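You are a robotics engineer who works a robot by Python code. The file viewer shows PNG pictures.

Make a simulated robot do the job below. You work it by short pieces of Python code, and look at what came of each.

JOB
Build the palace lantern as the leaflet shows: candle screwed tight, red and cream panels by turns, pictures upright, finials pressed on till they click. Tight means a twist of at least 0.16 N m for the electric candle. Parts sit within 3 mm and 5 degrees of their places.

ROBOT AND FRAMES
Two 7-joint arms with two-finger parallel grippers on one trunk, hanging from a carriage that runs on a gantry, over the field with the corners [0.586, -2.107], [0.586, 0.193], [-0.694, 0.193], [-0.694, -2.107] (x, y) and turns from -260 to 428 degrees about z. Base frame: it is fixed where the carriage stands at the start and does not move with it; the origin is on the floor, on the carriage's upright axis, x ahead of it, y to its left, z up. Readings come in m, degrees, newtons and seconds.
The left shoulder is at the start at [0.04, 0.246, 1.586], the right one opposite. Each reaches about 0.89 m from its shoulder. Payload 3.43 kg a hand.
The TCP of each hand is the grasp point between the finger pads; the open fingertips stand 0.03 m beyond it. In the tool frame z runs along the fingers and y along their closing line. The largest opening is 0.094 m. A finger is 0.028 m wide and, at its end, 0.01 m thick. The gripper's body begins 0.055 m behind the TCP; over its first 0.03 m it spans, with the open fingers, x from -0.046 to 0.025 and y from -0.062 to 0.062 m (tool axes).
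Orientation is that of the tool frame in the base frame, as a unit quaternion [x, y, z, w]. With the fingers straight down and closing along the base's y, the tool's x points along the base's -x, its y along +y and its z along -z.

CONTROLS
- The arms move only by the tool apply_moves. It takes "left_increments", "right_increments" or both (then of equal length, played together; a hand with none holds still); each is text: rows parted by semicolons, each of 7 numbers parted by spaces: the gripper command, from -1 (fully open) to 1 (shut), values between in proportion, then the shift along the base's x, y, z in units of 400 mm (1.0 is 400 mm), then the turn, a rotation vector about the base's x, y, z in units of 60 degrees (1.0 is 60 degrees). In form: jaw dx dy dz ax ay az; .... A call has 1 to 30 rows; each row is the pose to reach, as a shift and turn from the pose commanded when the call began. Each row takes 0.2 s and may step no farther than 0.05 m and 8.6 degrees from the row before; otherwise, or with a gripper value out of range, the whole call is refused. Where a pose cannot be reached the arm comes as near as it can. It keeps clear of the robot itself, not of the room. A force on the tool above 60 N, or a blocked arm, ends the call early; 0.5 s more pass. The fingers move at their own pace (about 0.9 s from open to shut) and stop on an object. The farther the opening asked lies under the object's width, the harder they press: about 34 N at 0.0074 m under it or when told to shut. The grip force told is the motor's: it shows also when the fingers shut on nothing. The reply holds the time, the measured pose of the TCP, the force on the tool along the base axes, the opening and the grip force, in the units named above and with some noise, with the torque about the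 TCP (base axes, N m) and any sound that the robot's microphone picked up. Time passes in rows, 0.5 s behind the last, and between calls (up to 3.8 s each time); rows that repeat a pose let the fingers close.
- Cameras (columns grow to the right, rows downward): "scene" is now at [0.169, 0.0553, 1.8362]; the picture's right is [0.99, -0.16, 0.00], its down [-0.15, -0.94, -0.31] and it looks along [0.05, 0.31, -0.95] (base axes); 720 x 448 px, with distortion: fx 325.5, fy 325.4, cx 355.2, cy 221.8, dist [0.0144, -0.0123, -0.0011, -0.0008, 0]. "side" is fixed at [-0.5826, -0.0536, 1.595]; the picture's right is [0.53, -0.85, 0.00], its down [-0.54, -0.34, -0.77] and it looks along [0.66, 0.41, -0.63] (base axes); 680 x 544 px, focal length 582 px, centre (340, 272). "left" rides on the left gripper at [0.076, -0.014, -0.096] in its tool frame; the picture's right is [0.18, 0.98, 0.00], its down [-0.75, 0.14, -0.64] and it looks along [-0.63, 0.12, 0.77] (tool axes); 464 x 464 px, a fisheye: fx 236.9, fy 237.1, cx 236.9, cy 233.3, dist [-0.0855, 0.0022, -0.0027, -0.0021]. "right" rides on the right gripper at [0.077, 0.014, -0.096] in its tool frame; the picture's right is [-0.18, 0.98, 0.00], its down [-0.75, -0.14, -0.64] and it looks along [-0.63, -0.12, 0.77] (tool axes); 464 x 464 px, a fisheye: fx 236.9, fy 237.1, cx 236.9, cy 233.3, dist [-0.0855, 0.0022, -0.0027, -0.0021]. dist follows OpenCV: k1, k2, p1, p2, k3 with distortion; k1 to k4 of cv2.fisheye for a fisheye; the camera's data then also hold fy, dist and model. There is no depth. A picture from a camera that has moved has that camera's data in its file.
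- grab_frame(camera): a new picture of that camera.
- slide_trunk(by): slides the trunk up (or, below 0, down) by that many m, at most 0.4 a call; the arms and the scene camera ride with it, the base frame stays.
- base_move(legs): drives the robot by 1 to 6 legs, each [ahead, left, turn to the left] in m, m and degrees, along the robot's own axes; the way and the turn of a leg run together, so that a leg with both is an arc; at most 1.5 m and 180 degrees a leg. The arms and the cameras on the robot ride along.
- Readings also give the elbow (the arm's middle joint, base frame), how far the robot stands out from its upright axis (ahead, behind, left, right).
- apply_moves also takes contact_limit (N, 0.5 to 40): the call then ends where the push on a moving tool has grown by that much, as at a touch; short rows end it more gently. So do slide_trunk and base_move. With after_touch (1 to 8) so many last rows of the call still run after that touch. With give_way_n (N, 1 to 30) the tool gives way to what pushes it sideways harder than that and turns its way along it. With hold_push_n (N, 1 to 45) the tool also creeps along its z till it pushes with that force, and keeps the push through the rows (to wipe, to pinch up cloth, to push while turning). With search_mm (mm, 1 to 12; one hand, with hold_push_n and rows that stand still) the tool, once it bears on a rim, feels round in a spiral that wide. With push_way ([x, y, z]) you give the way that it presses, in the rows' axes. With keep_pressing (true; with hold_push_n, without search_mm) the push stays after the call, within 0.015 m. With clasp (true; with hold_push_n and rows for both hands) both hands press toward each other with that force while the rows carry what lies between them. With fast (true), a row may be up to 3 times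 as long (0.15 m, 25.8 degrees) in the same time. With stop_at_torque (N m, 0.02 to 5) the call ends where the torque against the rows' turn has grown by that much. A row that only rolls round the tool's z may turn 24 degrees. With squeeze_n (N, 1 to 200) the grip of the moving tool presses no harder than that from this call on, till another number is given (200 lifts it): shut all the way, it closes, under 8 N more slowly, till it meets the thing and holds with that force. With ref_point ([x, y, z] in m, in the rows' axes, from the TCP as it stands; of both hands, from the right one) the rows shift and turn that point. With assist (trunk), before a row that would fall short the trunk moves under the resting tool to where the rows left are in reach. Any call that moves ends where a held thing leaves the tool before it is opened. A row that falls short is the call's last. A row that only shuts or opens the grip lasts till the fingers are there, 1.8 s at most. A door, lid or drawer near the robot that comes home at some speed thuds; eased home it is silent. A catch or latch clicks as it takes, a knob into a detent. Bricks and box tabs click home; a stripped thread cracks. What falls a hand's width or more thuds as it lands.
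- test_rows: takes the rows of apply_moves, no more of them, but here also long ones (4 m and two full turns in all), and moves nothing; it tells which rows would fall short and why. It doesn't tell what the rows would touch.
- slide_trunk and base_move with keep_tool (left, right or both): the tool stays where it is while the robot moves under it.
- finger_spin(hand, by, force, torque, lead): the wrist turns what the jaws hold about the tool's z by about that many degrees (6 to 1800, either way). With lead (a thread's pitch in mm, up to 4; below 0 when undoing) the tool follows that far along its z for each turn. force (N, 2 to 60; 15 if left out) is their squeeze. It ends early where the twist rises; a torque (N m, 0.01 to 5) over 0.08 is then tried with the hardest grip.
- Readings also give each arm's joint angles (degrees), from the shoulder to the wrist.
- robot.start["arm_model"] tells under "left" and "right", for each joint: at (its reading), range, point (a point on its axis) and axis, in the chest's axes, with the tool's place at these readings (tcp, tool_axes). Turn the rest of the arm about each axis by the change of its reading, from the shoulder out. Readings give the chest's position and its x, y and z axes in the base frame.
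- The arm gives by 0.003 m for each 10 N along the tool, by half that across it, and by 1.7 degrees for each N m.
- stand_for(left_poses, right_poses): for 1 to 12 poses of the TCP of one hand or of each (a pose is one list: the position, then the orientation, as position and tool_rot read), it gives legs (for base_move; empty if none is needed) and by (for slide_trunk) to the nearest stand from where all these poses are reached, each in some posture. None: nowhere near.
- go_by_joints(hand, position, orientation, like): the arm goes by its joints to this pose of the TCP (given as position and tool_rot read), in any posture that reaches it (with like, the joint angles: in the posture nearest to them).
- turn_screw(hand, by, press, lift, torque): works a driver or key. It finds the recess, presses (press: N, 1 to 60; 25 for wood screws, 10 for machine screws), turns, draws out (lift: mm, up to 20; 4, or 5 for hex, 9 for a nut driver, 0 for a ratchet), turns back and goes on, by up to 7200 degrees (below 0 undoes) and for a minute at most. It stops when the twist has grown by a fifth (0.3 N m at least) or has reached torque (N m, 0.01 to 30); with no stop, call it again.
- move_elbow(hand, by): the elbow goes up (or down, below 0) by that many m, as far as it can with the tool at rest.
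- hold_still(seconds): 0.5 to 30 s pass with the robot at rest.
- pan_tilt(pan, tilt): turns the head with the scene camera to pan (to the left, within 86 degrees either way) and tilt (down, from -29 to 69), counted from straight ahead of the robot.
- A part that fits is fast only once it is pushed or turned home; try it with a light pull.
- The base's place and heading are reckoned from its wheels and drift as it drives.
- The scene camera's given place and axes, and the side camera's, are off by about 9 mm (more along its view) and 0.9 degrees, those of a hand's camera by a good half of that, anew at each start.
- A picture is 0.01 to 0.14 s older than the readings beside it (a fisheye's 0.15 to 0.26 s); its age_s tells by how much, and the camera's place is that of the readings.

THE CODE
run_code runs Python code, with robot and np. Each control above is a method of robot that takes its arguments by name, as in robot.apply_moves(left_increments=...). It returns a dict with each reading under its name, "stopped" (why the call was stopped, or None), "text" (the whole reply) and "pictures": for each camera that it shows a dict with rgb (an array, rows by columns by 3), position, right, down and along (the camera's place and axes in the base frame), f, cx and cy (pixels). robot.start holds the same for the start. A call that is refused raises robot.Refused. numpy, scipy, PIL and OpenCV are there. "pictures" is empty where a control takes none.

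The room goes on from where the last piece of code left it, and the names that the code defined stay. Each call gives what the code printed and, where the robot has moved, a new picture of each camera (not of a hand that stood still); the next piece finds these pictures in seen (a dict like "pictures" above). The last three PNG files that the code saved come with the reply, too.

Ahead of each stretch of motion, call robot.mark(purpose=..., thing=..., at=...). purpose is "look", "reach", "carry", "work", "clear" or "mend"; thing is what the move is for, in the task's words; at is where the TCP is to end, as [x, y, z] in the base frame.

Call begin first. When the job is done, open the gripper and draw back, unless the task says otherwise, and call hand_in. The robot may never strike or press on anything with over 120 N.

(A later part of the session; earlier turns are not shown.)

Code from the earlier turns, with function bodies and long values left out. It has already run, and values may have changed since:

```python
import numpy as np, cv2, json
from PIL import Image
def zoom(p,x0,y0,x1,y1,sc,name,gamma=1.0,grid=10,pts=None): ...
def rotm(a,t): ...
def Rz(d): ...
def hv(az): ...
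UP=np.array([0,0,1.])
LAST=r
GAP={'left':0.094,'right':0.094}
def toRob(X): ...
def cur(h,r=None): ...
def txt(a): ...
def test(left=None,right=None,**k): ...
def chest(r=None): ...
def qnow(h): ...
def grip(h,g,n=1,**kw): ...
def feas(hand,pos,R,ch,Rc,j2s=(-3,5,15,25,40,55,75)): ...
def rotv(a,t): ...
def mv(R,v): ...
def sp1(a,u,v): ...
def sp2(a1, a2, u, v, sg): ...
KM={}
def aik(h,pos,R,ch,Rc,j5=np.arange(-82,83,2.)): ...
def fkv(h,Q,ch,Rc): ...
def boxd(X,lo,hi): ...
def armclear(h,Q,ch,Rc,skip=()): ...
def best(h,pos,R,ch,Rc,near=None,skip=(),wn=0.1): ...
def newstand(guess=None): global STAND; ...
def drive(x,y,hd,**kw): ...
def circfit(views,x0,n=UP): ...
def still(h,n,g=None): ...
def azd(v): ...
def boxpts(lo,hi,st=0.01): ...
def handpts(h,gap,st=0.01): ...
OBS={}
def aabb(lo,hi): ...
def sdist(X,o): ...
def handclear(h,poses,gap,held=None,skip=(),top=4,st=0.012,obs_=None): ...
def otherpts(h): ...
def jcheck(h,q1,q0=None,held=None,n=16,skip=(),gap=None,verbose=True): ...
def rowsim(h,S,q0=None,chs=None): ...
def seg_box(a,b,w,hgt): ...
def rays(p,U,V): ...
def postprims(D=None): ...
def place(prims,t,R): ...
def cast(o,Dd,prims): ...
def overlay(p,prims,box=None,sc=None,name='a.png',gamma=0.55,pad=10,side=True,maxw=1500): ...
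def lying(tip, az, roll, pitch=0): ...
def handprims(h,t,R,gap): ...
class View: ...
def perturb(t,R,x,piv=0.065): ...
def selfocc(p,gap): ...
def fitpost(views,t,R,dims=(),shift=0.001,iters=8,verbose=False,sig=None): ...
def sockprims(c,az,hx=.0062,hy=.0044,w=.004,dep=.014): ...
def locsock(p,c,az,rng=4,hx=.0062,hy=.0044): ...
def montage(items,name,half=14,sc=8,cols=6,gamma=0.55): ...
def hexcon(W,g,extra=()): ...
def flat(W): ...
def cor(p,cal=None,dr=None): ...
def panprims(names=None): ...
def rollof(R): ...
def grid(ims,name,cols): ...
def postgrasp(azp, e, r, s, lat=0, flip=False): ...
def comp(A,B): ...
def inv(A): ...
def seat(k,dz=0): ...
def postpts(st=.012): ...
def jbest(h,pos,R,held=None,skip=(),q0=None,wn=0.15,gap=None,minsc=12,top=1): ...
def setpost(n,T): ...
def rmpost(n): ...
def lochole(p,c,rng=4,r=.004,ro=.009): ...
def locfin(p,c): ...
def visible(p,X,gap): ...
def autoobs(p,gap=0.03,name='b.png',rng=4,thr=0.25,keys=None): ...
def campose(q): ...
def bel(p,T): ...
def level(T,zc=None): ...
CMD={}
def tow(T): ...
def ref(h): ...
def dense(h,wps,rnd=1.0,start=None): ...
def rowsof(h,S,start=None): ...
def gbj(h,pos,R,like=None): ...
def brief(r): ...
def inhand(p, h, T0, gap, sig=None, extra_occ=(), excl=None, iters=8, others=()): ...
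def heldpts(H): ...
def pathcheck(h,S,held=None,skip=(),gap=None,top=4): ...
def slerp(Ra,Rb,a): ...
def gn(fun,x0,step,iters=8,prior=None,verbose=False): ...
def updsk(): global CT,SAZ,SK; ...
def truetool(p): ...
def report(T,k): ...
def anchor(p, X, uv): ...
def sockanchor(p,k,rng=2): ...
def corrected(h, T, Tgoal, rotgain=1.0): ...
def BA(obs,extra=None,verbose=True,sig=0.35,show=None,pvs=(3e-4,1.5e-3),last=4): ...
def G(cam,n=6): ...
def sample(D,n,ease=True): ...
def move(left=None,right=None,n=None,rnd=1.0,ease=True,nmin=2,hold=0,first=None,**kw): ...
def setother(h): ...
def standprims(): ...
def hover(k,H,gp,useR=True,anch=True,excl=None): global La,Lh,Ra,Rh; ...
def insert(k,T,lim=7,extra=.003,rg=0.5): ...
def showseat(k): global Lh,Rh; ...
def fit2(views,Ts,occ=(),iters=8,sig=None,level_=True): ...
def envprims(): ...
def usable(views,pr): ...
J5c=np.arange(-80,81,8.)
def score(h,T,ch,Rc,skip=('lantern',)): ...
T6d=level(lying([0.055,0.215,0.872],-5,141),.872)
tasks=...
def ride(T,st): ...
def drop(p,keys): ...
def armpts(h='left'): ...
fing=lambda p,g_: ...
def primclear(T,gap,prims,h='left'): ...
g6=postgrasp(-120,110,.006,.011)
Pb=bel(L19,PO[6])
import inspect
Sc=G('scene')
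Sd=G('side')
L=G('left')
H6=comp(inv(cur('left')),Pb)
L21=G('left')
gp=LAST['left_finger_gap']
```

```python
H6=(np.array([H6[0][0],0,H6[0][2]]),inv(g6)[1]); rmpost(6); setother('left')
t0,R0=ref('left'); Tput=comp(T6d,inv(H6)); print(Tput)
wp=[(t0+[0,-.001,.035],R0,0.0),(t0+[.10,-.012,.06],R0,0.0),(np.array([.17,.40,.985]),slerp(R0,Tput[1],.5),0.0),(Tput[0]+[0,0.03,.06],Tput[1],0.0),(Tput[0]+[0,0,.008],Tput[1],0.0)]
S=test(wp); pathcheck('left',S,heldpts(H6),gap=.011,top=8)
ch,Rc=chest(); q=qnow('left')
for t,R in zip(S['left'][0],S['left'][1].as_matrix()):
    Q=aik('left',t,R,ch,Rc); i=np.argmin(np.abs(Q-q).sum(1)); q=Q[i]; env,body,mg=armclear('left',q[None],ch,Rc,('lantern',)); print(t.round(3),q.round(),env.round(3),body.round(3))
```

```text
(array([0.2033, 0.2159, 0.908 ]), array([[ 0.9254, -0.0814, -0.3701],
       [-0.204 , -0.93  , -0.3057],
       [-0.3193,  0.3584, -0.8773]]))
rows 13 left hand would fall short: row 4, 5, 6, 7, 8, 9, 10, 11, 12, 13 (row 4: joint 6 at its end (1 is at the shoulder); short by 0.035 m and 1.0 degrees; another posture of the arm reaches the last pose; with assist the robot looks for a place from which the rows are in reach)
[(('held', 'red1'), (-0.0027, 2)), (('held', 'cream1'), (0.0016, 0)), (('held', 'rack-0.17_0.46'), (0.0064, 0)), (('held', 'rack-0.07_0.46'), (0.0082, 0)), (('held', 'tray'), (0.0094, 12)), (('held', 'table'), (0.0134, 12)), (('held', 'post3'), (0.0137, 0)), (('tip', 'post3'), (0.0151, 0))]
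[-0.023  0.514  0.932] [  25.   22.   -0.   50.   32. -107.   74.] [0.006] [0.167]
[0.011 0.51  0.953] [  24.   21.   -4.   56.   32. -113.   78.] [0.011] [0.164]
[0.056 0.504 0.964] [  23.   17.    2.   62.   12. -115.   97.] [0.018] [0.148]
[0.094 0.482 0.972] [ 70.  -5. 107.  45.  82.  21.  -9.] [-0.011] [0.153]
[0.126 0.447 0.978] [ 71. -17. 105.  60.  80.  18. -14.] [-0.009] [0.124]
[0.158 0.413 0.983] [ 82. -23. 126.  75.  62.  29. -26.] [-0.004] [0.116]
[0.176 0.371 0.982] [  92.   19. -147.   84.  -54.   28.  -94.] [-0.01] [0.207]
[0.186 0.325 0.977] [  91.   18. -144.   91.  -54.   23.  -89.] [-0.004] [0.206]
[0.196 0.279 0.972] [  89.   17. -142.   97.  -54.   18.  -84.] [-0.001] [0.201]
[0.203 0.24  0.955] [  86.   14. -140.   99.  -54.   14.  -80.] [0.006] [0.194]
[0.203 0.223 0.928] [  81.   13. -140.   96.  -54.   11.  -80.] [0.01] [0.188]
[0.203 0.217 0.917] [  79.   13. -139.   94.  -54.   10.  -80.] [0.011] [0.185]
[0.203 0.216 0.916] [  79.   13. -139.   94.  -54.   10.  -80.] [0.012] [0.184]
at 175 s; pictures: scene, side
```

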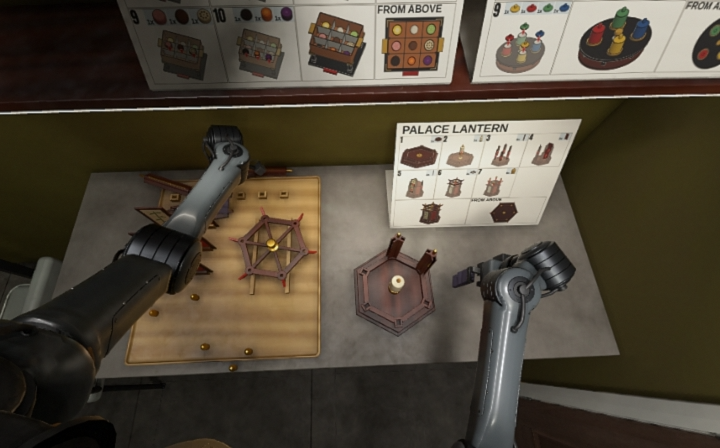

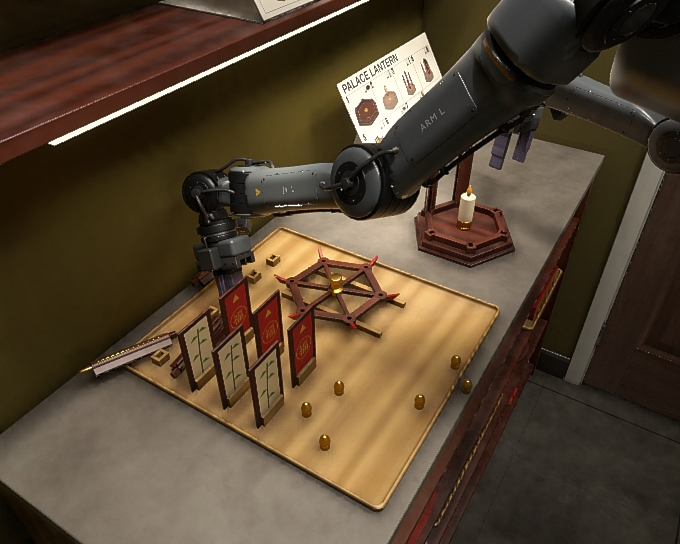

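```python
ch,Rc=chest(); q0=qnow('left'); print(q0, KM['left']['rg'])
gre=postgrasp(-120,55,.006,.108)
def show(T,near=None,wn=0.1):
    q,sc,i=best('left',T[0],T[1],ch,Rc,near=near,skip=('lantern',),wn=wn); return (None if q is None else q.round().astype(int).tolist()),round(sc,1)
for az in(-65,-50,-35,-20,-5,10,25):
    c=np.array([.11,.205,.872]); Td=lying(c-hv(az)*.08,az,141)
    a=show(comp(Td,inv(H6)),q0,.2); b=show(comp(Td,gre),None if a[0] is None else np.array(a[0]),.2)
    print(az,a,b)
print(show(comp(seat('C',.02),gre)),show(comp(seat('C',.02),gre),q0,.2))
```

```text
[  28.    19.9    1.5   40.7   32.3 -100.7   73.1] [[ -66.  170.]
 [ -23.  147.]
 [-147.  147.]
 [   2.  144.]
 [ -84.   84.]
 [-115.  115.]
 [-172.  172.]]
-65 ([-7, 32, -58, 111, 0, -107, 110], np.float64(7.8)) ([77, -7, 146, 86, 56, 23, -107], np.float64(-1.6))
-50 ([-10, 25, -47, 108, 0, -110, 114], np.float64(4.8)) ([74, -4, 142, 86, 66, 15, -98], np.float64(3.4))
-35 ([-12, 18, -37, 105, 0, -112, 118], np.float64(2.6)) ([68, -3, 135, 87, 78, 2, -90], np.float64(4.5))
-20 ([-13, 12, -27, 102, 0, -114, 123], np.float64(1.1)) ([66, 1, 136, 90, 82, -6, -87], np.float64(-1.3))
-5 ([-13, 6, -18, 100, 0, -115, 128], np.float64(0.3)) ([67, 9, 144, 95, 80, -10, -86], np.float64(3.0))
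10 ([61, 32, -111, 91, -72, -3, -86], np.float64(10.7)) ([6, 78, -77, 107, -10, 10, -129], np.float64(19.2))
25 ([-11, -1, -3, 98, 8, -115, 134], np.float64(0.0)) ([35, 77, -120, 110, 16, 3, -116], np.float64(25.0))
([57, 19, -123, 111, 40, -63, 61], np.float64(23.9)) ([28, 24, -93, 111, 40, -53, 29], np.float64(19.1))
at 175 s; pictures: none, as the robot has not moved
```

```python
for c in([.11,.205,.872],[.13,.19,.872]):
  for az in(-200,-180,-165,-150,-135,-120,-105,-90):
    c=np.array(c); Td=lying(c-hv(az)*.08,az,141)
    a=show(comp(Td,inv(H6)),q0,.15); b=show(comp(Td,gre),None if a[0] is None else np.array(a[0]),.15)
    print(c[:2],az,a,b)
```

```text
[0.11  0.205] -200 ([-4, 78, -77, 117, 14, -20, -4], np.float64(25.0)) ([23, 34, -101, 107, 20, -111, -3], np.float64(-0.8))
[0.11  0.205] -180 ([-15, 72, -73, 120, 30, -31, 0], np.float64(24.4)) ([5, 29, -67, 103, 0, -115, 9], np.float64(0.2))
[0.11  0.205] -165 ([-16, 66, -77, 120, 44, -40, 1], np.float64(23.7)) ([69, -2, -141, 90, -78, -5, 151], np.float64(5.8))
[0.11  0.205] -150 ([-21, 57, -74, 120, 58, -47, -3], np.float64(24.2)) ([70, 3, -138, 86, -76, 2, 154], np.float64(8.0))
[0.11  0.205] -135 ([-32, 42, -60, 119, 68, -48, -13], np.float64(15.1)) ([71, 10, -135, 83, -74, 8, 157], np.float64(10.0))
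[0.11  0.205] -120 ([46, 40, -141, 121, 22, -91, 98], np.float64(4.8)) ([69, 17, -130, 81, -74, 11, 161], np.float64(10.0))
[0.11  0.205] -105 ([21, 47, -102, 119, -6, -96, 111], np.float64(-6.7)) ([65, 26, -120, 79, -76, 12, 164], np.float64(8.0))
[0.11  0.205] -90 ([-8, 37, -58, 115, -42, -103, 129], np.float64(-16.6)) ([59, 35, -108, 78, -78, 10, 167], np.float64(4.5))
[0.13 0.19] -200 ([-8, 75, -72, 119, 14, -24, -7], np.float64(25.0)) ([19, 31, -94, 106, 8, -113, 4], np.float64(-3.3))
[0.13 0.19] -180 ([-16, 69, -73, 120, 32, -34, -4], np.float64(23.5)) ([66, -10, -142, 91, -82, -10, 149], np.float64(-6.2))
[0.13 0.19] -165 ([-16, 62, -78, 121, 48, -42, -4], np.float64(23.5)) ([67, -4, -137, 87, -82, -5, 151], np.float64(2.0))
[0.13 0.19] -150 ([-27, 50, -67, 120, 60, -46, -11], np.float64(23.5)) ([70, 0, -138, 85, -76, 4, 155], np.float64(8.0))
[0.13 0.19] -135 ([-21, 41, -75, 117, 80, -52, -15], np.float64(2.7)) ([70, 6, -135, 82, -74, 10, 159], np.float64(10.0))
[0.13 0.19] -120 ([46, 31, -147, 118, 44, -96, 84], np.float64(-4.7)) ([69, 14, -129, 80, -74, 12, 163], np.float64(8.8))
[0.13 0.19] -105 ([4, 41, -76, 116, -44, -101, 131], np.float64(-16.6)) ([63, 24, -117, 78, -78, 10, 166], np.float64(6.0))
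[0.13 0.19] -90 ([-7, 34, -61, 113, -40, -105, 129], np.float64(-23.7)) ([56, 33, -104, 78, -80, 8, 170], np.float64(2.4))
at 175 s; pictures: none, as the robot has not moved
```

```python
res=[]
TC_=comp(seat('C',.02),gre); QC=aik('left',*TC_,ch,Rc,J5c)
def scs(Q):
    if not len(Q): return np.zeros(0)
    env,body,mg=armclear('left',Q,ch,Rc,('lantern',)); return np.minimum(np.minimum(np.minimum(env*600,body*500),mg),np.minimum((Q[:,1]+6)*1.5,22))
sC=scs(QC); QC=QC[sC>8]; 
def dq(A,B): D=np.abs(A[:,None]-B[None]); return D.max(2)*.6+D.sum(2)*.15
for c in([.11,.205,.872],[.31,.50,.868],[.32,.45,.868],[.33,.54,.868],[.05,.22,.872],[.17,.2,.872],[-.33,.35,.868],[-.33,.22,.868]):
  for az in range(-180,180,15):
    c=np.array(c); Td=lying(c-hv(az)*.08,az,141)
    Q1=aik('left',*comp(Td,inv(H6)),ch,Rc,J5c); Q2=aik('left',*comp(Td,gre),ch,Rc,J5c)
    if not len(Q1) or not len(Q2): continue
    s1,s2=scs(Q1),scs(Q2); Q1=Q1[s1>8]; Q2=Q2[s2>8]
    if not len(Q1) or not len(Q2): continue
    d=dq(q0[None],Q1)[0][:,None]+dq(Q1,Q2)+dq(Q2,QC).min(1)[None]; i,j=np.unravel_index(d.argmin(),d.shape)
    res.append((round(d.min()),c[:2].tolist(),az,Q1[i].round().astype(int).tolist(),Q2[j].round().astype(int).tolist(),QC[dq(Q2[j:j+1],QC)[0].argmin()].round().astype(int).tolist()))
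for r in sorted(res)[:25]: print(r)
```

```text
(236, [0.32, 0.45], 150, [21, 36, -36, 75, -48, -23, -15], [34, 9, -69, 63, -8, -90, -20], [28, 24, -93, 111, 40, -53, 29])
(239, [0.32, 0.45], 165, [12, 36, -31, 84, -40, -33, -5], [37, 1, -61, 47, -16, -92, -6], [28, 24, -93, 111, 40, -53, 29])
(240, [0.31, 0.5], 150, [30, 37, -44, 63, -48, -15, -15], [37, 10, -66, 56, -16, -84, -16], [28, 24, -93, 111, 40, -53, 29])
(246, [0.31, 0.5], 165, [23, 39, -42, 75, -40, -25, -1], [42, 0, -60, 37, -16, -85, -10], [28, 24, -93, 111, 40, -53, 29])
(246, [0.32, 0.45], 135, [30, 34, -40, 62, -56, -16, -29], [34, 18, -76, 75, -8, -85, -25], [28, 24, -93, 111, 40, -53, 29])
(251, [0.33, 0.54], 150, [40, 31, -50, 48, -48, -10, -18], [43, 3, -67, 40, -16, -77, -18], [28, 24, -93, 111, 40, -53, 29])
(255, [0.31, 0.5], 135, [40, 32, -48, 46, -56, -7, -33], [37, 19, -74, 69, -16, -79, -21], [28, 24, -93, 111, 40, -53, 29])
(262, [0.32, 0.45], 120, [40, 28, -43, 44, -64, -10, -47], [39, 25, -87, 83, -16, -77, -20], [28, 24, -93, 111, 40, -53, 29])
(274, [-0.33, 0.22], -180, [-23, 66, -108, 34, 72, 13, 60], [1, 83, -92, 106, 0, -63, 36], [28, 24, -93, 111, 40, -53, 29])
(296, [-0.33, 0.35], -90, [-44, 12, 48, 95, -24, -42, 19], [12, 40, 28, 31, -16, -93, 3], [28, 24, -93, 111, 40, -53, 29])
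(298, [-0.33, 0.22], 45, [-11, 19, 49, 70, 32, -107, 73], [-6, 37, 116, 31, 32, -106, 29], [28, 24, -93, 111, 40, -53, 29])
(302, [0.32, 0.45], 105, [62, 22, -103, 33, -48, 32, -33], [51, 30, -106, 89, -16, -66, -16], [28, 24, -93, 111, 40, -53, 29])
(304, [-0.33, 0.22], 75, [5, 34, 54, 36, 64, -104, 59], [-43, 60, -70, 41, 72, 25, -50], [28, 24, -93, 111, 40, -53, 29])
(304, [-0.33, 0.22], 165, [-35, 66, -70, 33, 56, 43, 36], [-10, 80, -95, 103, 40, -59, -2], [28, 24, -93, 111, 40, -53, 29])
(309, [-0.33, 0.22], 30, [-16, 15, 46, 79, 24, -104, 71], [-8, 44, 113, 18, 16, -101, 34], [28, 24, -93, 111, 40, -53, 29])
(312, [-0.33, 0.35], 60, [25, 45, 45, 11, 8, -88, 104], [7, 41, 118, 30, 32, -96, 46], [28, 24, -93, 111, 40, -53, 29])
(313, [-0.33, 0.22], -165, [-47, 72, -67, 57, 56, 16, 49], [-51, 73, -18, 103, -32, -63, 49], [28, 24, -93, 111, 40, -53, 29])
(319, [-0.33, 0.22], 90, [7, 38, 66, 28, 56, -99, 74], [-42, 66, -78, 58, 72, 7, -48], [28, 24, -93, 111, 40, -53, 29])
(320, [0.05, 0.22], 120, [26, 81, -91, 105, -16, 6, -27], [45, 38, -135, 116, -40, -100, 48], [71, 13, -135, 112, 32, -67, 84])
(321, [-0.33, 0.22], -45, [-48, 2, 39, 107, 0, -67, 42], [-1, 36, 63, 35, 0, -105, 7], [28, 24, -93, 111, 40, -53, 29])
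(325, [-0.33, 0.22], 105, [4, 38, 78, 31, 40, -100, 97], [13, 19, 134, 75, 56, -105, 41], [28, 24, -93, 111, 40, -53, 29])
(327, [-0.33, 0.22], -150, [-48, 75, -69, 67, 56, 3, 57], [-2, 78, -65, 96, -56, -48, 86], [28, 24, -93, 111, 40, -53, 29])
(327, [-0.33, 0.22], -30, [-36, 0, 38, 103, 32, -76, 20], [4, 46, 68, 14, 8, -98, 8], [28, 24, -93, 111, 40, -53, 29])
(329, [-0.33, 0.22], -135, [-55, 12, 60, 79, -48, -4, -22], [-40, 23, 26, 95, -8, -86, -17], [28, 24, -93, 111, 40, -53, 29])
(331, [-0.33, 0.22], 150, [-38, 69, -54, 38, 32, 57, 5], [-45, 74, -62, 98, 56, -44, -29], [28, 24, -93, 111, 40, -53, 29])
at 175 s; pictures: none, as the robot has not moved
```

```python
res=[]
for c in([.31,.52,.868],[.31,.49,.868],[.30,.46,.868],[.32,.55,.868]):
  for az in range(75,166,15):
    c=np.array(c); Td=lying(c-hv(az)*.08,az,141); T1=comp(Td,inv(H6)); T2=comp(Td,gre)
    Q1=aik('left',*T1,ch,Rc,J5c); Q2=aik('left',*T2,ch,Rc,J5c)
    if not len(Q1) or not len(Q2): continue
    s1,s2=scs(Q1),scs(Q2); Q1=Q1[s1>8]; Q2=Q2[s2>8]
    if not len(Q1) or not len(Q2): continue
    d=dq(q0[None],Q1)[0][:,None]+dq(Q1,Q2)+dq(Q2,QC).min(1)[None]; i,j=np.unravel_index(d.argmin(),d.shape)
    sk=('table','tray'); h1=handclear('left',[T1],.02,heldpts(H6),skip=(('held','table'),('tip','table')),top=1)[0]; h2=handclear('left',[T2,(T2[0]-T2[1][:,2]*.04,T2[1])],.025,skip=(('tip','table'),),top=1)[0]
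    res.append((round(d.min()),c[:2].tolist(),az,Q1[i].round().astype(int).tolist(),Q2[j].round().astype(int).tolist(),h1,h2))
for r in sorted(res)[:25]: print(r)
```

```text
(237, [0.3, 0.46], 150, [21, 39, -37, 74, -48, -20, -15], [33, 13, -68, 66, -8, -90, -20], (('held', 'tray'), (-0.0007, 0)), (('body', 'postA'), (-0.0084, 0)))
(238, [0.3, 0.46], 165, [13, 39, -33, 83, -40, -30, -4], [36, 4, -60, 51, -16, -92, -7], (('held', 'tray'), (-0.0026, 0)), (('body', 'leaf'), (-0.012, 0)))
(239, [0.31, 0.49], 150, [28, 37, -42, 66, -48, -17, -15], [35, 10, -67, 59, -8, -86, -23], (('held', 'tray'), (-0.0007, 0)), (('body', 'leaf'), (-0.0114, 0)))
(242, [0.31, 0.49], 165, [21, 39, -40, 77, -40, -26, -2], [42, 0, -60, 39, -24, -86, -2], (('held', 'tray'), (-0.0007, 0)), (('body', 'leaf'), (-0.0276, 0)))
(243, [0.31, 0.52], 150, [35, 36, -47, 57, -48, -12, -16], [39, 9, -66, 52, -16, -82, -17], (('held', 'tray'), (-0.0007, 0)), (('body', 'leaf'), (-0.0213, 1)))
(248, [0.3, 0.46], 135, [31, 36, -42, 61, -56, -12, -29], [33, 21, -76, 77, -8, -84, -25], (('held', 'tray'), (0.0016, 0)), (('body', 'postA'), (-0.0089, 1)))
(253, [0.31, 0.49], 135, [38, 33, -46, 50, -56, -9, -32], [36, 19, -74, 71, -16, -80, -20], (('tip', 'tray'), (0.0068, 0)), (('body', 'postA'), (-0.0095, 1)))
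(262, [0.31, 0.52], 135, [46, 29, -52, 36, -56, -2, -36], [38, 18, -73, 66, -16, -77, -23], (('tip', 'tray'), (0.0068, 0)), (('body', 'pinA'), (-0.0021, 1)))
(266, [0.3, 0.46], 120, [42, 29, -46, 42, -64, -7, -48], [40, 29, -88, 85, -16, -75, -20], (('tip', 'tray'), (0.0079, 0)), (('tip', 'base'), (0.0117, 1)))
(288, [0.31, 0.49], 120, [58, 28, -90, 35, -48, 23, -27], [40, 27, -85, 80, -16, -72, -23], (('cam', 'wall'), (0.0006, 0)), (('body', 'postA'), (0.0009, 1)))
(307, [0.3, 0.46], 105, [62, 23, -104, 31, -48, 35, -35], [48, 35, -103, 91, -8, -65, -27], (('cam', 'wall'), (0.0002, 0)), (('finger', 'base'), (0.0166, 0)))
at 175 s; pictures: none, as the robot has not moved
```

```python
res=[]
for c in([.11,.205,.872],[.06,.23,.872],[.03,.23,.872],[.16,.2,.872],[.29,.47,.868],[.29,.45,.868],[.28,.43,.868]):
  for az in range(15,166,15):
    c=np.array(c); Td=lying(c-hv(az)*.08,az,141); T1=comp(Td,inv(H6)); T2=comp(Td,gre)
    Q1=aik('left',*T1,ch,Rc,J5c); Q2=aik('left',*T2,ch,Rc,J5c)
    if not len(Q1) or not len(Q2): continue
    s1,s2=scs(Q1),scs(Q2); Q1=Q1[s1>8]; Q2=Q2[s2>8]
    if not len(Q1) or not len(Q2): continue
    d=dq(q0[None],Q1)[0][:,None]+dq(Q1,Q2)+dq(Q2,QC).min(1)[None]; i,j=np.unravel_index(d.argmin(),d.shape)
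    sk=(('held','table'),('tip','table'))+((('held','tray'),('tip','tray')) if c[0]<.2 else ()); h1=handclear('left',[T1],.02,heldpts(H6),skip=sk,top=1)[0]; h2=handclear('left',[T2,(T2[0]-T2[1][:,2]*.04,T2[1])],.025,skip=sk,top=1)[0]
    if min(h1[1][0],h2[1][0])>.006: res.append((round(d.min()),c[:2].tolist(),az,Q1[i].round().astype(int).tolist(),Q2[j].round().astype(int).tolist(),h1,h2))
for r in sorted(res)[:25]: print(r)
```

```text
(273, [0.03, 0.23], 150, [-11, 85, -68, 109, 8, -2, -7], [28, 48, -109, 115, 0, -101, 13], (('body', 'red3'), (0.0161, 0)), (('finger', 'tray'), (0.0241, 0)))
(296, [0.29, 0.45], 105, [58, 26, -90, 33, -56, 25, -44], [50, 36, -106, 93, -8, -66, -24], (('held', 'base'), (0.0101, 0)), (('tip', 'base'), (0.0135, 0)))
(299, [0.03, 0.23], 165, [-40, 82, -43, 112, 16, -10, -1], [-6, 40, -55, 111, -40, -107, 30], (('held', 'f3'), (0.0201, 0)), (('finger', 'tray'), (0.0241, 0)))
(332, [0.28, 0.43], 90, [62, 17, -109, 23, -56, 40, -52], [59, 39, -126, 99, 8, -57, -35], (('cam', 'wall'), (0.013, 0)), (('finger', 'crtip1'), (0.01, 0)))
(377, [0.16, 0.2], 60, [64, 45, -115, 94, -48, 8, -51], [12, 62, -109, 116, 48, -26, -110], (('finger', 'crtip0'), (0.0083, 0)), (('finger', 'tray'), (0.0241, 0)))
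(379, [0.16, 0.2], 45, [64, 38, -114, 90, -56, 8, -61], [17, 69, -108, 115, 32, -16, -111], (('finger', 'crtip0'), (0.0223, 0)), (('finger', 'tray'), (0.0241, 0)))
(383, [0.16, 0.2], 30, [63, 32, -112, 87, -64, 5, -72], [23, 72, -106, 114, 16, -7, -115], (('held', 'fin1'), (0.025, 0)), (('finger', 'tray'), (0.0241, 0)))
(385, [0.16, 0.2], 15, [68, 24, -120, 87, -64, 7, -77], [29, 73, -103, 111, 0, 2, -121], (('finger', 'tray'), (0.0275, 0)), (('finger', 'tray'), (0.0241, 0)))
(395, [0.06, 0.23], 30, [62, 46, -112, 91, -64, 4, -82], [15, 82, -99, 107, 16, 9, -114], (('finger', 'crown5'), (0.0076, 0)), (('finger', 'tray'), (0.0241, 0)))
(397, [0.11, 0.205], 15, [59, 34, -108, 90, -72, -2, -84], [21, 78, -97, 108, 0, 8, -124], (('finger', 'crtip0'), (0.021, 0)), (('finger', 'tray'), (0.0241, 0)))
(405, [0.06, 0.23], 15, [59, 42, -107, 91, -72, -3, -91], [21, 82, -97, 103, 0, 17, -124], (('held', 'rail2'), (0.0123, 0)), (('body', 'red3'), (0.0146, 0)))
at 175 s; pictures: none, as the robot has not moved
```

```python
def follow(S,q=None,h='left',verbose=True):
    ch,Rc=chest(); q=qnow(h) if q is None else q; out=[]
    for t,R in zip(S[h][0],S[h][1].as_matrix()):
        Q=aik(h,t,R,ch,Rc)
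        if not len(Q): print('no ik',t); break
        i=np.argmin(((Q-q)**2).sum(1)); q=Q[i]; env,body,mg=armclear(h,q[None],ch,Rc,('lantern',)); out.append(q)
        if verbose: print(t.round(3),q.round().astype(int),env.round(3),body.round(3))
    return out
c=np.array([.035,.225,.872]); T6d=lying(c-hv(150)*.08,150,141); Tput=comp(T6d,inv(H6)); print(Tput)
t0,R0=ref('left')
Ra=Rz(-6)@R0; Rb=rotm(np.array([1.,0,0]),np.radians(8))@Rz(-4)@R0; Rc_=rotm(np.array([1.,0,0]),np.radians(22))@Rz(5)@R0
wp=[(t0+[0,0,.03],Ra,0.0),(t0+[.07,0,.045],Rb,0.0),(t0+[.16,-.005,.07],Rc_,0.0)]
S=test(wp); pathcheck('left',S,heldpts(H6),gap=.011,top=8); qs=follow(S)
Q=aik('left',Tput[0]+UP*.05,Tput[1],ch,Rc,J5c); s=scs(Q); 
for q,x in zip(Q,s):
    if x>5: print(q.round().astype(int),round(x))
```

```text
(array([-0.0305,  0.2469,  0.908 ]), array([[-0.7525,  0.4668,  0.4646],
       [ 0.576 ,  0.8085,  0.1206],
       [-0.3193,  0.3584, -0.8773]]))
rows 7 every row is in reach
[(('held', 'post3'), (0.0035, 0)), (('held', 'rack-0.17_0.46'), (0.0086, 0)), (('held', 'cream1'), (0.0109, 0)), (('tip', 'post3'), (0.011, 0)), (('held', 'rack-0.07_0.46'), (0.0119, 0)), (('held', 'red1'), (0.0139, 0)), (('held', 'pin3'), (0.0163, 0)), (('tip', 'pin3'), (0.0203, 0))]
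[-0.024  0.515  0.928] [  24   22   -1   50   32 -105   72] [0.01] [0.166]
[0.007 0.515 0.946] [  22   21   -5   59   34 -109   74] [0.023] [0.162]
[0.051 0.514 0.956] [  21   20   -9   64   38 -109   79] [0.037] [0.154]
[0.093 0.512 0.967] [  20   19  -13   70   42 -109   85] [0.056] [0.147]
[0.122 0.51  0.975] [  21   18  -17   73   46 -108   89] [0.069] [0.143]
[0.133 0.51  0.978] [  21   18  -18   74   48 -108   91] [0.074] [0.142]
[0.135 0.51  0.979] [  21   18  -18   74   48 -108   91] [0.075] [0.142]
[-47  21  37 114 -72 -21 -40] 12
[-52  28  33 115 -64 -17 -37] 14
[-56  34  29 116 -56 -14 -34] 10
[-60  41  26 117 -48 -11 -31] 6
[ 21  93 -99 119   8  -4  -6] 22
[-54  97 -30 118  16  -5  -2] 12
at 175 s; pictures: scene, side
```

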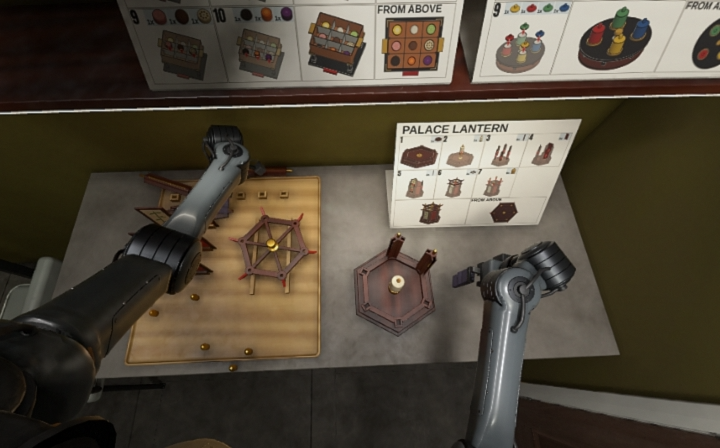

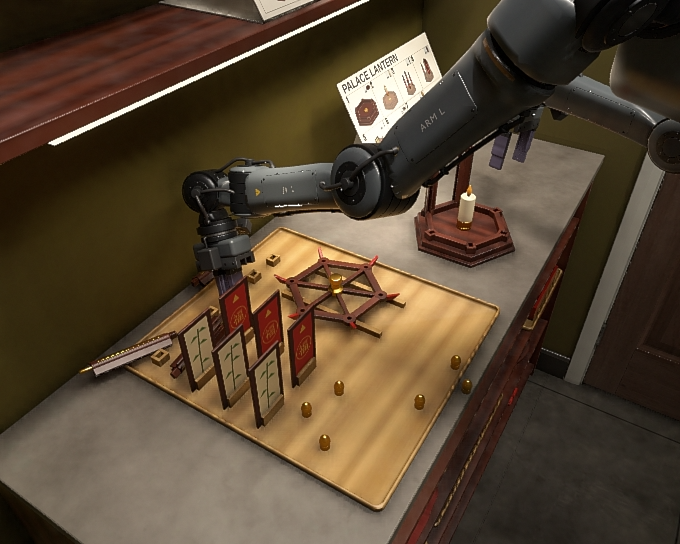

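```python
res=[]; qa=qs[-1]
for e in(55,70,85):
  gr=postgrasp(-120,e,.006,.110); TCe=comp(seat('C',.0),gr); QCe=aik('left',*TCe,ch,Rc,J5c); s=scs(QCe); QCe=QCe[s>8]
  print(e,len(QCe),handclear('left',[TCe,(TCe[0]-TCe[1][:,2]*.03,TCe[1])],.025,top=2))
  if not len(QCe): continue
  for c in([.11,.205,.872],[.03,.23,.872],[.29,.47,.868],[.32,.5,.868]):
    for az in range(-180,180,15):
      c=np.array(c); Td=lying(c-hv(az)*.08,az,141); T2=comp(Td,gr); Q2=aik('left',*T2,ch,Rc,J5c)
      if not len(Q2): continue
      Q2=Q2[scs(Q2)>8]
      if not len(Q2): continue
      for ro in(141,120):
        T1=comp(lying(c-hv(az)*.08+UP*(.003 if ro<140 else 0),az,ro),inv(H6)); Q1=aik('left',*T1,ch,Rc,J5c)
        if not len(Q1): continue
        Q1=Q1[scs(Q1)>8]
        if not len(Q1): continue
        d=dq(qa[None],Q1)[0][:,None]+dq(Q1,Q2)+dq(Q2,QCe).min(1)[None]; i,j=np.unravel_index(d.argmin(),d.shape)
        if d.min()>300: continue
        sk=(('held','table'),('tip','table'))+((('held','tray'),('tip','tray')) if c[0]<.2 else ()); h1=handclear('left',[T1],.02,heldpts(H6),skip=sk,top=1)[0]; h2=handclear('left',[T2,(T2[0]-T2[1][:,2]*.04,T2[1])],.025,skip=sk,top=1)[0]
        if min(h1[1][0],h2[1][0])>.006: res.append((round(d.min()),e,ro,c[:2].tolist(),az,Q1[i].round().astype(int).tolist(),Q2[j].round().astype(int).tolist(),QCe[dq(Q2[j:j+1],QCe)[0].argmin()].round().astype(int).tolist(),h1[1][0],h2[1][0]))
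for r in sorted(res)[:25]: print(r)
```

```text
55 3 [(('finger', 'flame'), (0.0461, 0)), (('tip', 'flame'), (0.0486, 0))]
70 1 [(('finger', 'flame'), (0.0419, 0)), (('tip', 'flame'), (0.0477, 0))]
85 0 [(('cam', 'base'), (0.0166, 0)), (('finger', 'flame'), (0.0394, 0))]
(241, 70, 141, [0.11, 0.205], -165, [-3, 67, -93, 120, 48, -41, 4], [12, 35, -80, 107, 40, -106, -7], [52, 12, -135, 98, 72, -49, 46], 0.0174, 0.027)
(245, 70, 141, [0.11, 0.205], -180, [-7, 73, -83, 120, 32, -32, 2], [16, 39, -89, 111, 32, -102, -6], [52, 12, -135, 98, 72, -49, 46], 0.0275, 0.027)
(251, 70, 141, [0.03, 0.23], -165, [-17, 77, -78, 117, 40, -30, 13], [3, 46, -73, 112, 48, -99, -18], [52, 12, -135, 98, 72, -49, 46], 0.0075, 0.0153)
(252, 70, 141, [0.03, 0.23], -180, [-3, 82, -90, 115, 32, -20, 9], [6, 51, -81, 116, 32, -93, -9], [52, 12, -135, 98, 72, -49, 46], 0.018, 0.0236)
(254, 70, 141, [0.03, 0.23], 165, [27, 84, -116, 112, 24, -11, 4], [22, 55, -103, 119, 24, -88, -2], [52, 12, -135, 98, 72, -49, 46], 0.0201, 0.027)
(260, 70, 120, [0.11, 0.205], -180, [19, 79, -91, 119, -8, -22, 35], [16, 39, -89, 111, 32, -102, -6], [52, 12, -135, 98, 72, -49, 46], 0.0413, 0.027)
(260, 70, 120, [0.11, 0.205], -165, [-4, 78, -72, 122, 0, -29, 41], [8, 36, -75, 108, 32, -106, -3], [52, 12, -135, 98, 72, -49, 46], 0.0283, 0.027)
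(276, 70, 141, [0.03, 0.23], 150, [-11, 85, -68, 109, 8, -2, -7], [46, 49, -138, 120, 32, -83, -1], [52, 12, -135, 98, 72, -49, 46], 0.0161, 0.027)
(278, 55, 141, [0.03, 0.23], 150, [-11, 85, -68, 109, 8, -2, -7], [24, 48, -103, 115, -8, -101, 18], [31, 24, -97, 108, 40, -52, 33], 0.0161, 0.0233)
(288, 70, 120, [0.03, 0.23], -180, [-29, 86, -44, 114, -8, -9, 30], [6, 51, -81, 116, 32, -93, -9], [52, 12, -135, 98, 72, -49, 46], 0.018, 0.0236)
(294, 70, 120, [0.03, 0.23], -165, [-48, 83, -30, 117, 0, -15, 39], [0, 46, -68, 113, 40, -98, -13], [52, 12, -135, 98, 72, -49, 46], 0.0072, 0.0153)
(296, 70, 141, [0.32, 0.5], 135, [48, 34, -69, 49, -48, 4, -20], [56, 21, -96, 69, -48, -50, 23], [52, 12, -135, 98, 72, -49, 46], 0.0156, 0.0079)
at 175 s; pictures: none, as the robot has not moved
```

```python
for e in(60,65):
  gr=postgrasp(-120,e,.006,.110); print(e,show(comp(seat('C',.0),gr)),show(comp(seat('C',.02),gr)))
  for c,az in(([.08,.22,.872],180),([.06,.22,.872],180),([.06,.22,.872],170),([.08,.22,.872],170)):
    c=np.array(c); Td=lying(c-hv(az)*.08,az,141); print('  ',c,az,show(comp(Td,inv(H6)),qa,.1),show(comp(Td,gr)))
c=np.array([.07,.22,.872]); T6d=lying(c-hv(175)*.08,175,141); Tput=comp(T6d,inv(H6))
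q1=jbest('left',Tput[0]+UP*.06,Tput[1],heldpts(H6),q0=qa,gap=.011)
T_,R_=jcheck('left',q1,qa,heldpts(H6),gap=.011,n=10)
for t,R in zip(T_,R_): P=comp((t,R),H6); print(t.round(3),R[:,2].round(2),'pin',(P[0]+P[1][:,2]*.149).round(3))
```

```text
60 ([52, 18, -126, 105, 54, -56, 51], np.float64(21.1)) ([50, 20, -121, 109, 54, -56, 45], np.float64(20.7))
   [0.08  0.22  0.872] 180 ([2, 77, -93, 118, 32, -28, 6], np.float64(25.0)) ([2, 36, -65, 108, 0, -108, 9], np.float64(7.0))
   [0.06  0.22  0.872] 180 ([7, 79, -100, 117, 34, -25, 8], np.float64(25.0)) ([1, 39, -65, 110, 0, -107, 9], np.float64(8.5))
   [0.06  0.22  0.872] 170 ([9, 81, -98, 115, 26, -19, 4], np.float64(25.0)) ([29, 39, -112, 110, 52, -108, -18], np.float64(7.0))
   [0.08  0.22  0.872] 170 ([17, 79, -105, 116, 26, -22, 4], np.float64(25.0)) ([17, 40, -91, 110, 22, -106, -4], np.float64(8.8))
65 ([52, 15, -131, 102, 64, -52, 48], np.float64(16.2)) ([51, 17, -127, 106, 64, -52, 43], np.float64(15.4))
   [0.08  0.22  0.872] 180 ([2, 77, -93, 118, 32, -28, 6], np.float64(25.0)) ([2, 40, -66, 111, 0, -103, 10], np.float64(12.1))
   [0.06  0.22  0.872] 180 ([7, 79, -100, 117, 34, -25, 8], np.float64(25.0)) ([0, 43, -65, 113, 0, -101, 10], np.float64(13.7))
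   [0.06  0.22  0.872] 170 ([9, 81, -98, 115, 26, -19, 4], np.float64(25.0)) ([-12, 31, -40, 110, -70, -105, 49], np.float64(9.9))
   [0.08  0.22  0.872] 170 ([17, 79, -105, 116, 26, -22, 4], np.float64(25.0)) ([35, 35, -122, 109, 70, -107, -28], np.float64(8.2))
q [-18.  88. -71. 128.  28. -25.   4.] score 16.1
dev 0.102 sink 0.013 env 0.058 body 0.142 [(('held', 'wall'), (-0.0243, 6)), (('cam', 'red3'), (0.0111, 10)), (('held', 'knob'), (0.0146, 13)), (('held', 'crtip5'), (0.0235, 14))]
dev 0.102 sink 0.012 env 0.058 body 0.142 [(('held', 'wall'), (-0.0234, 4)), (('cam', 'red3'), (0.0111, 6)), (('held', 'knob'), (0.0242, 8)), (('held', 'crtip5'), (0.0247, 8))]
[0.135 0.51  0.979] [-0.26 -0.07 -0.96] pin [-0.006  0.48   0.928]
[0.086 0.533 0.983] [-0.4   0.16 -0.9 ] pin [-0.062  0.558  0.956]
[0.055 0.546 0.99 ] [-0.46  0.38 -0.8 ] pin [-0.076  0.623  0.993]
[0.04  0.546 0.994] [-0.43  0.56 -0.71] pin [-0.052  0.664  1.022]
[0.037 0.53  0.992] [-0.33  0.7  -0.64] pin [0.001 0.673 1.031]
[0.039 0.497 0.983] [-0.17  0.76 -0.62] pin [0.063 0.644 1.017]
[0.039 0.445 0.97 ] [-0.    0.75 -0.66] pin [0.119 0.575 0.986]
[0.034 0.378 0.958] [ 0.16  0.67 -0.73] pin [0.154 0.472 0.951]
[0.021 0.298 0.956] [ 0.28  0.51 -0.81] pin [0.163 0.347 0.929]
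[0.001 0.212 0.968] [ 0.37  0.31 -0.88] pin [0.149 0.213 0.932]
at 175 s; pictures: none, as the robot has not moved
```

```python
gre=postgrasp(-120,65,.006,.110)
c=np.array([.065,.22,.872]); T6d=lying(c-hv(180)*.08,180,141); Tput=comp(T6d,inv(H6))
def Rpost(az,ro,pi=0): return comp(lying([0,0,0],az,ro,pi),inv(H6))[1]
wp=[(t0+[0,.001,.032],Rz(-3)@R0,0.0),(t0+[.07,0,.047],Rb,0.0),(np.array([.135,.495,.98]),Rpost(-5,118),0.0),(np.array([.13,.41,1.0]),Rpost(-65,120,5),0.0),(np.array([.07,.31,1.0]),Rpost(-125,128,5),0.0),(Tput[0]+[0.01,0.005,.06],Rpost(-175,139),0.0),(Tput[0]+[0,0,.006],Tput[1],0.0)]
S=test(wp); pathcheck('left',S,heldpts(H6),gap=.011,top=10); qs2=follow(S)
```

```text
rows 29 left hand would fall short: row 26 (row 26: the arm would meet the robot's body; short by 0.017 m and 269.0 degrees; another posture of the arm reaches the last pose; with assist the robot looks for a place from which the rows are in reach)
[(('held', 'tray'), (0.0074, 28)), (('held', 'cream1'), (0.0082, 0)), (('held', 'rack-0.17_0.46'), (0.0082, 0)), (('held', 'post3'), (0.0083, 0)), (('held', 'table'), (0.0114, 28)), (('held', 'rack-0.07_0.46'), (0.0116, 0)), (('held', 'red1'), (0.0118, 0)), (('tip', 'post3'), (0.0152, 0)), (('tip', 'tray'), (0.0156, 28)), (('tip', 'table'), (0.0196, 28))]
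[-0.022  0.515  0.932] [  24   22   -2   50   34 -106   71] [0.007] [0.167]
[0.015 0.515 0.949] [  22   21   -6   59   36 -109   75] [0.022] [0.161]
[0.059 0.511 0.96 ] [  20   20  -11   68   38 -109   79] [0.048] [0.154]
[0.099 0.503 0.97 ] [  17   21  -17   77   40 -107   84] [0.086] [0.152]
[0.132 0.494 0.98 ] [  16   22  -25   83   42 -105   87] [0.098] [0.155]
[0.134 0.482 0.983] [  13   24  -26   88   40 -104   85] [0.096] [0.161]
[0.134 0.471 0.986] [  10   26  -27   93   38 -103   81] [0.094] [0.167]
[0.133 0.459 0.988] [   7   27  -27   98   36 -101   78] [0.093] [0.174]
[0.132 0.448 0.991] [  4  29 -27 102  34 -99  73] [0.095] [0.179]
[0.132 0.436 0.994] [  1  30 -27 106  32 -96  69] [0.1] [0.185]
[0.131 0.425 0.997] [ -3  31 -26 110  30 -94  64] [0.106] [0.189]
[0.13  0.413 0.999] [ -7  32 -24 113  28 -91  59] [0.113] [0.182]
[0.124 0.4   1.   ] [-11  32 -22 117  26 -88  52] [0.124] [0.172]
[0.116 0.386 1.   ] [-17  31 -18 120  22 -84  46] [0.135] [0.163]
[0.108 0.373 1.   ] [-23  28 -13 123  18 -80  38] [0.147] [0.156]
[0.099 0.359 1.   ] [-28  24  -6 125  10 -76  32] [0.153] [0.154]
[0.091 0.345 1.   ] [-33  19   1 127   0 -72  26] [0.156] [0.147]
[0.083 0.332 1.   ] [-36  14   8 129 -14 -68  25] [0.157] [0.13]
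[0.075 0.318 1.   ] [-39  16  12 130 -28 -64  30] [0.159] [0.14]
[0.066 0.303 0.998] [-43  19  14 131 -32 -59  28] [0.162] [0.154]
[0.056 0.287 0.993] [-48  21  14 132 -30 -53  21] [0.158] [0.159]
[0.046 0.272 0.988] [-52  23  15 132 -28 -48  14] [0.157] [0.162]
[0.036 0.256 0.982] [-57  26  15 131 -26 -43   7] [0.157] [0.168]
[0.026 0.24  0.977] [-60  26  16 131 -26 -38  -1] [0.159] [0.175]
[0.016 0.224 0.972] [-64  27  17 130 -26 -34  -9] [0.163] [0.182]
[0.006 0.211 0.957] [-66  28  16 127 -24 -29 -17] [0.158] [0.19]
[-0.     0.207  0.927] [-63  27  13 121 -22 -25 -24] [0.142] [0.188]
[-0.002  0.206  0.916] [-62  26  13 119 -22 -24 -27] [0.136] [0.184]
[-0.003  0.206  0.914] [-62  26  13 119 -22 -24 -27] [0.136] [0.184]
at 175 s; pictures: scene, side
```

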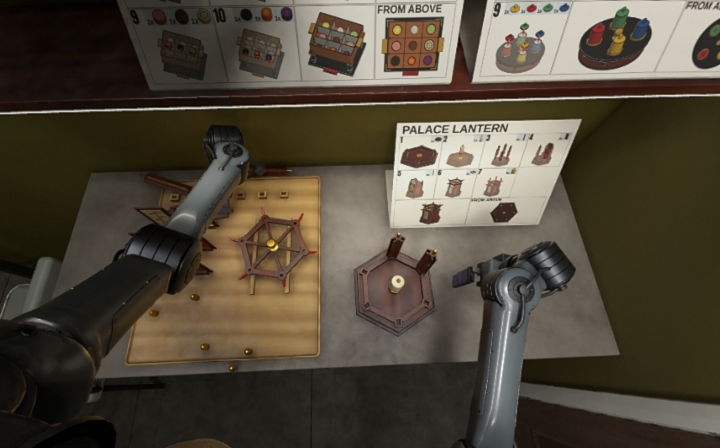

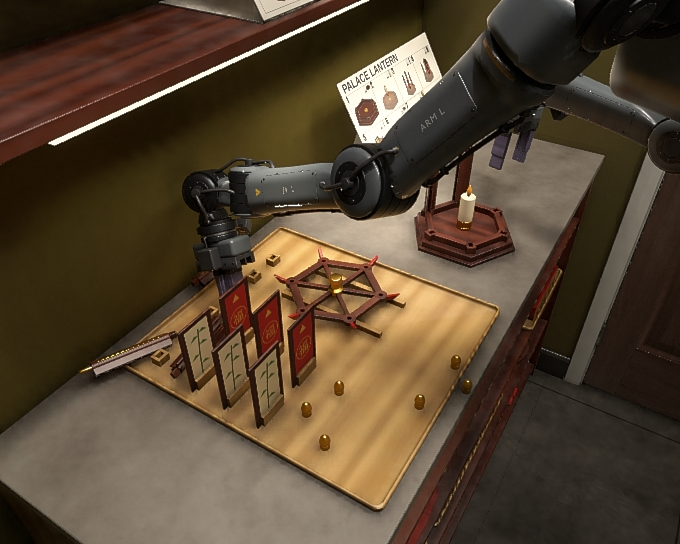

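```python
q1=jbest('left',Tput[0]+UP*.045,Tput[1],heldpts(H6),q0=qs2[11],gap=.011)
robot.mark(purpose='carry',thing='post',at=[float(v) for v in toRob(Tput[0])])
move(wp[:4],contact_limit=None) if False else move(wp[:4],nmin=14)
q1=jbest('left',Tput[0]+UP*.045,Tput[1],heldpts(H6),gap=.011)
L22=G('left'); Sd=G('side'); pr=place(postprims(),*comp(cur('left'),H6))
overlay(Sd,pr,name='a.png',pad=20)
```

```text
q [-15.  85. -76. 126.  32. -27.   5.] score 18.3
dev 0.032 sink 0.007 env 0.113 body 0.141 [(('held', 'knob'), (0.0103, 9)), (('held', 'crtip5'), (0.013, 12)), (('held', 'crtip0'), (0.016, 14)), (('held', 'crown5'), (0.0224, 11))]
t 178.4 stopped: None
  left [0.1298, 0.4108, 0.9997] F [-0.3, 0.0, -0.6] T [-0.06, -0.03, 0.0] gap 0.0103 grip 33.6 q [-6.6, 32.0, -25.7, 113.7, 32.7, -90.7, 53.8]
  left joints allow a turn about the tool's z of: [300.0, -150.0] | chest position: [0.2307, -0.0986, 1.4666]
  err mm [ 1.   0.5 -0.3] deg [-0.2  -0.05  0.59]
q [-14.  85. -77. 126.  32. -27.   5.] score 18.3
dev 0.030 sink 0.006 env 0.115 body 0.140 [(('held', 'knob'), (0.0125, 9)), (('held', 'crtip5'), (0.0141, 12)), (('held', 'crtip0'), (0.0164, 14)), (('held', 'crown5'), (0.024, 11))]
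at 178 s; pictures: scene, left, side, a.png
```

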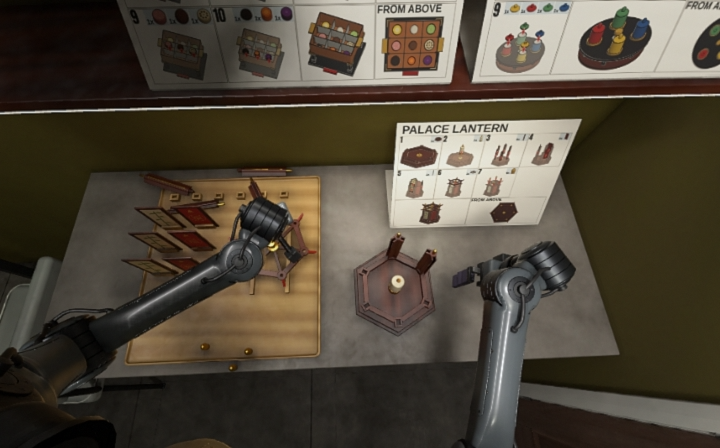

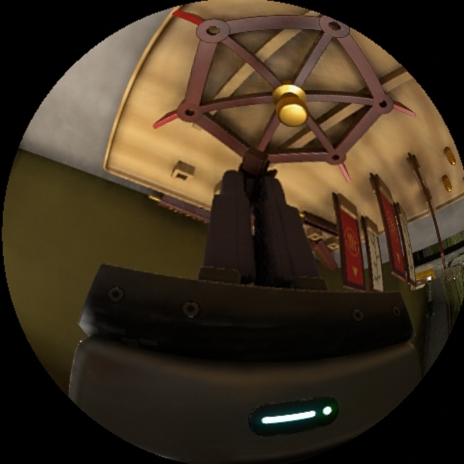

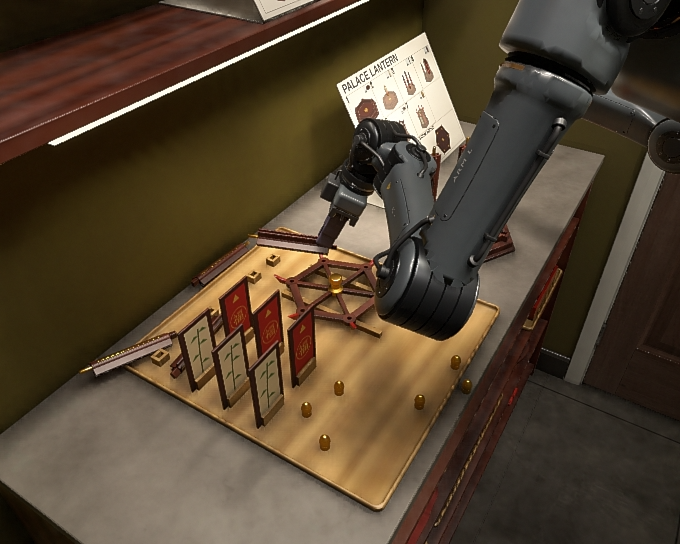

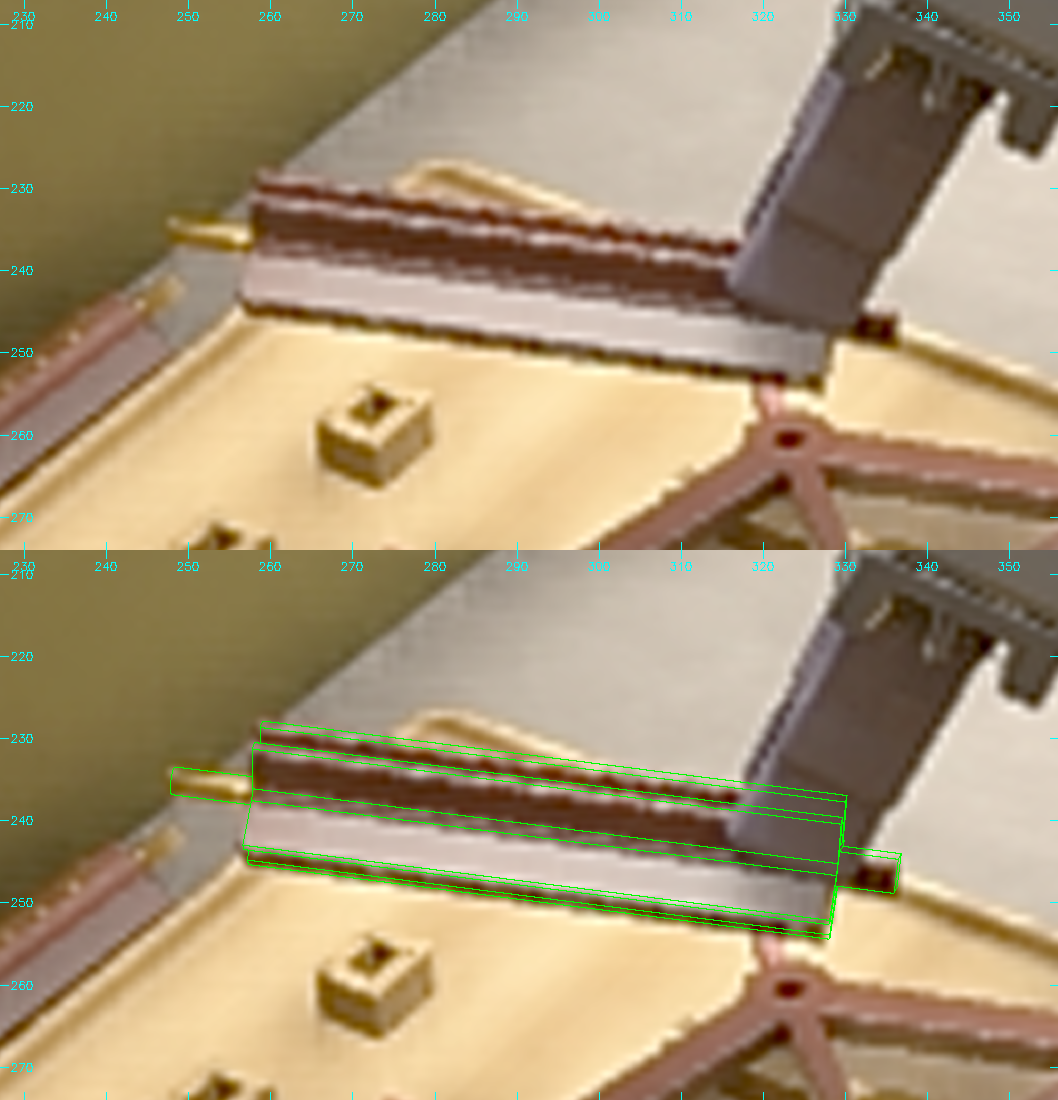

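```python
q1=jbest('left',Tput[0]+UP*.065,Tput[1],heldpts(H6),gap=.011)
gbj('left',Tput[0]+UP*.065,Tput[1],q1)
Sd=G('side'); T=comp(cur('left'),H6)
tt,RR,_=fitpost([(Sd,dict(occ=handprims('left',*cur('left'),.011)+envprims(),pad=3))],*T,shift=0,sig=[.001]*3+[.02,.02,.02])
print('pitch',np.degrees(np.arcsin(RR[2,2])),'roll',rollof(RR),tt)
overlay(Sd,place(postprims(),tt,RR),name='a.png',pad=20)
S=test([(Tput[0]+UP*.008,Tput[1],0.0)])
```

```text
q [-37.  87. -54. 129.  32. -27.   4.] score 14.7
dev 0.032 sink 0.009 env 0.115 body 0.158 [(('held', 'knob'), (0.0243, 10)), (('held', 'crtip5'), (0.0272, 11)), (('tip', 'crtip5'), (0.0338, 11)), (('held', 'crtip0'), (0.0361, 14))]
t 183.5 stopped: None
  left [-0.0028, 0.2064, 0.9732] F [1.0, -0.2, -0.5] T [0.0, 0.06, -0.02] gap 0.0103 grip 33.8 q [-35.2, 87.4, -55.6, 129.0, 31.5, -27.2, 4.9]
  chest position: [0.2307, -0.0992, 1.4674]
  err mm [0.7 0.2 0.2] deg [-0.19 -0.17  0.03]
cost 31 rms 0.0815 dx [ 0.18 -0.    0.02] [-0.04 -0.13 -0.17] sd [0.82 0.85 0.81] [0.81 0.72 1.1 ] shifts []
pitch 0.24543726827385134 roll 140.6362739748729 [-0.0032  0.2198  0.9369]
rows 2 every row is in reach
at 183 s; pictures: scene, left, side, a.png
```

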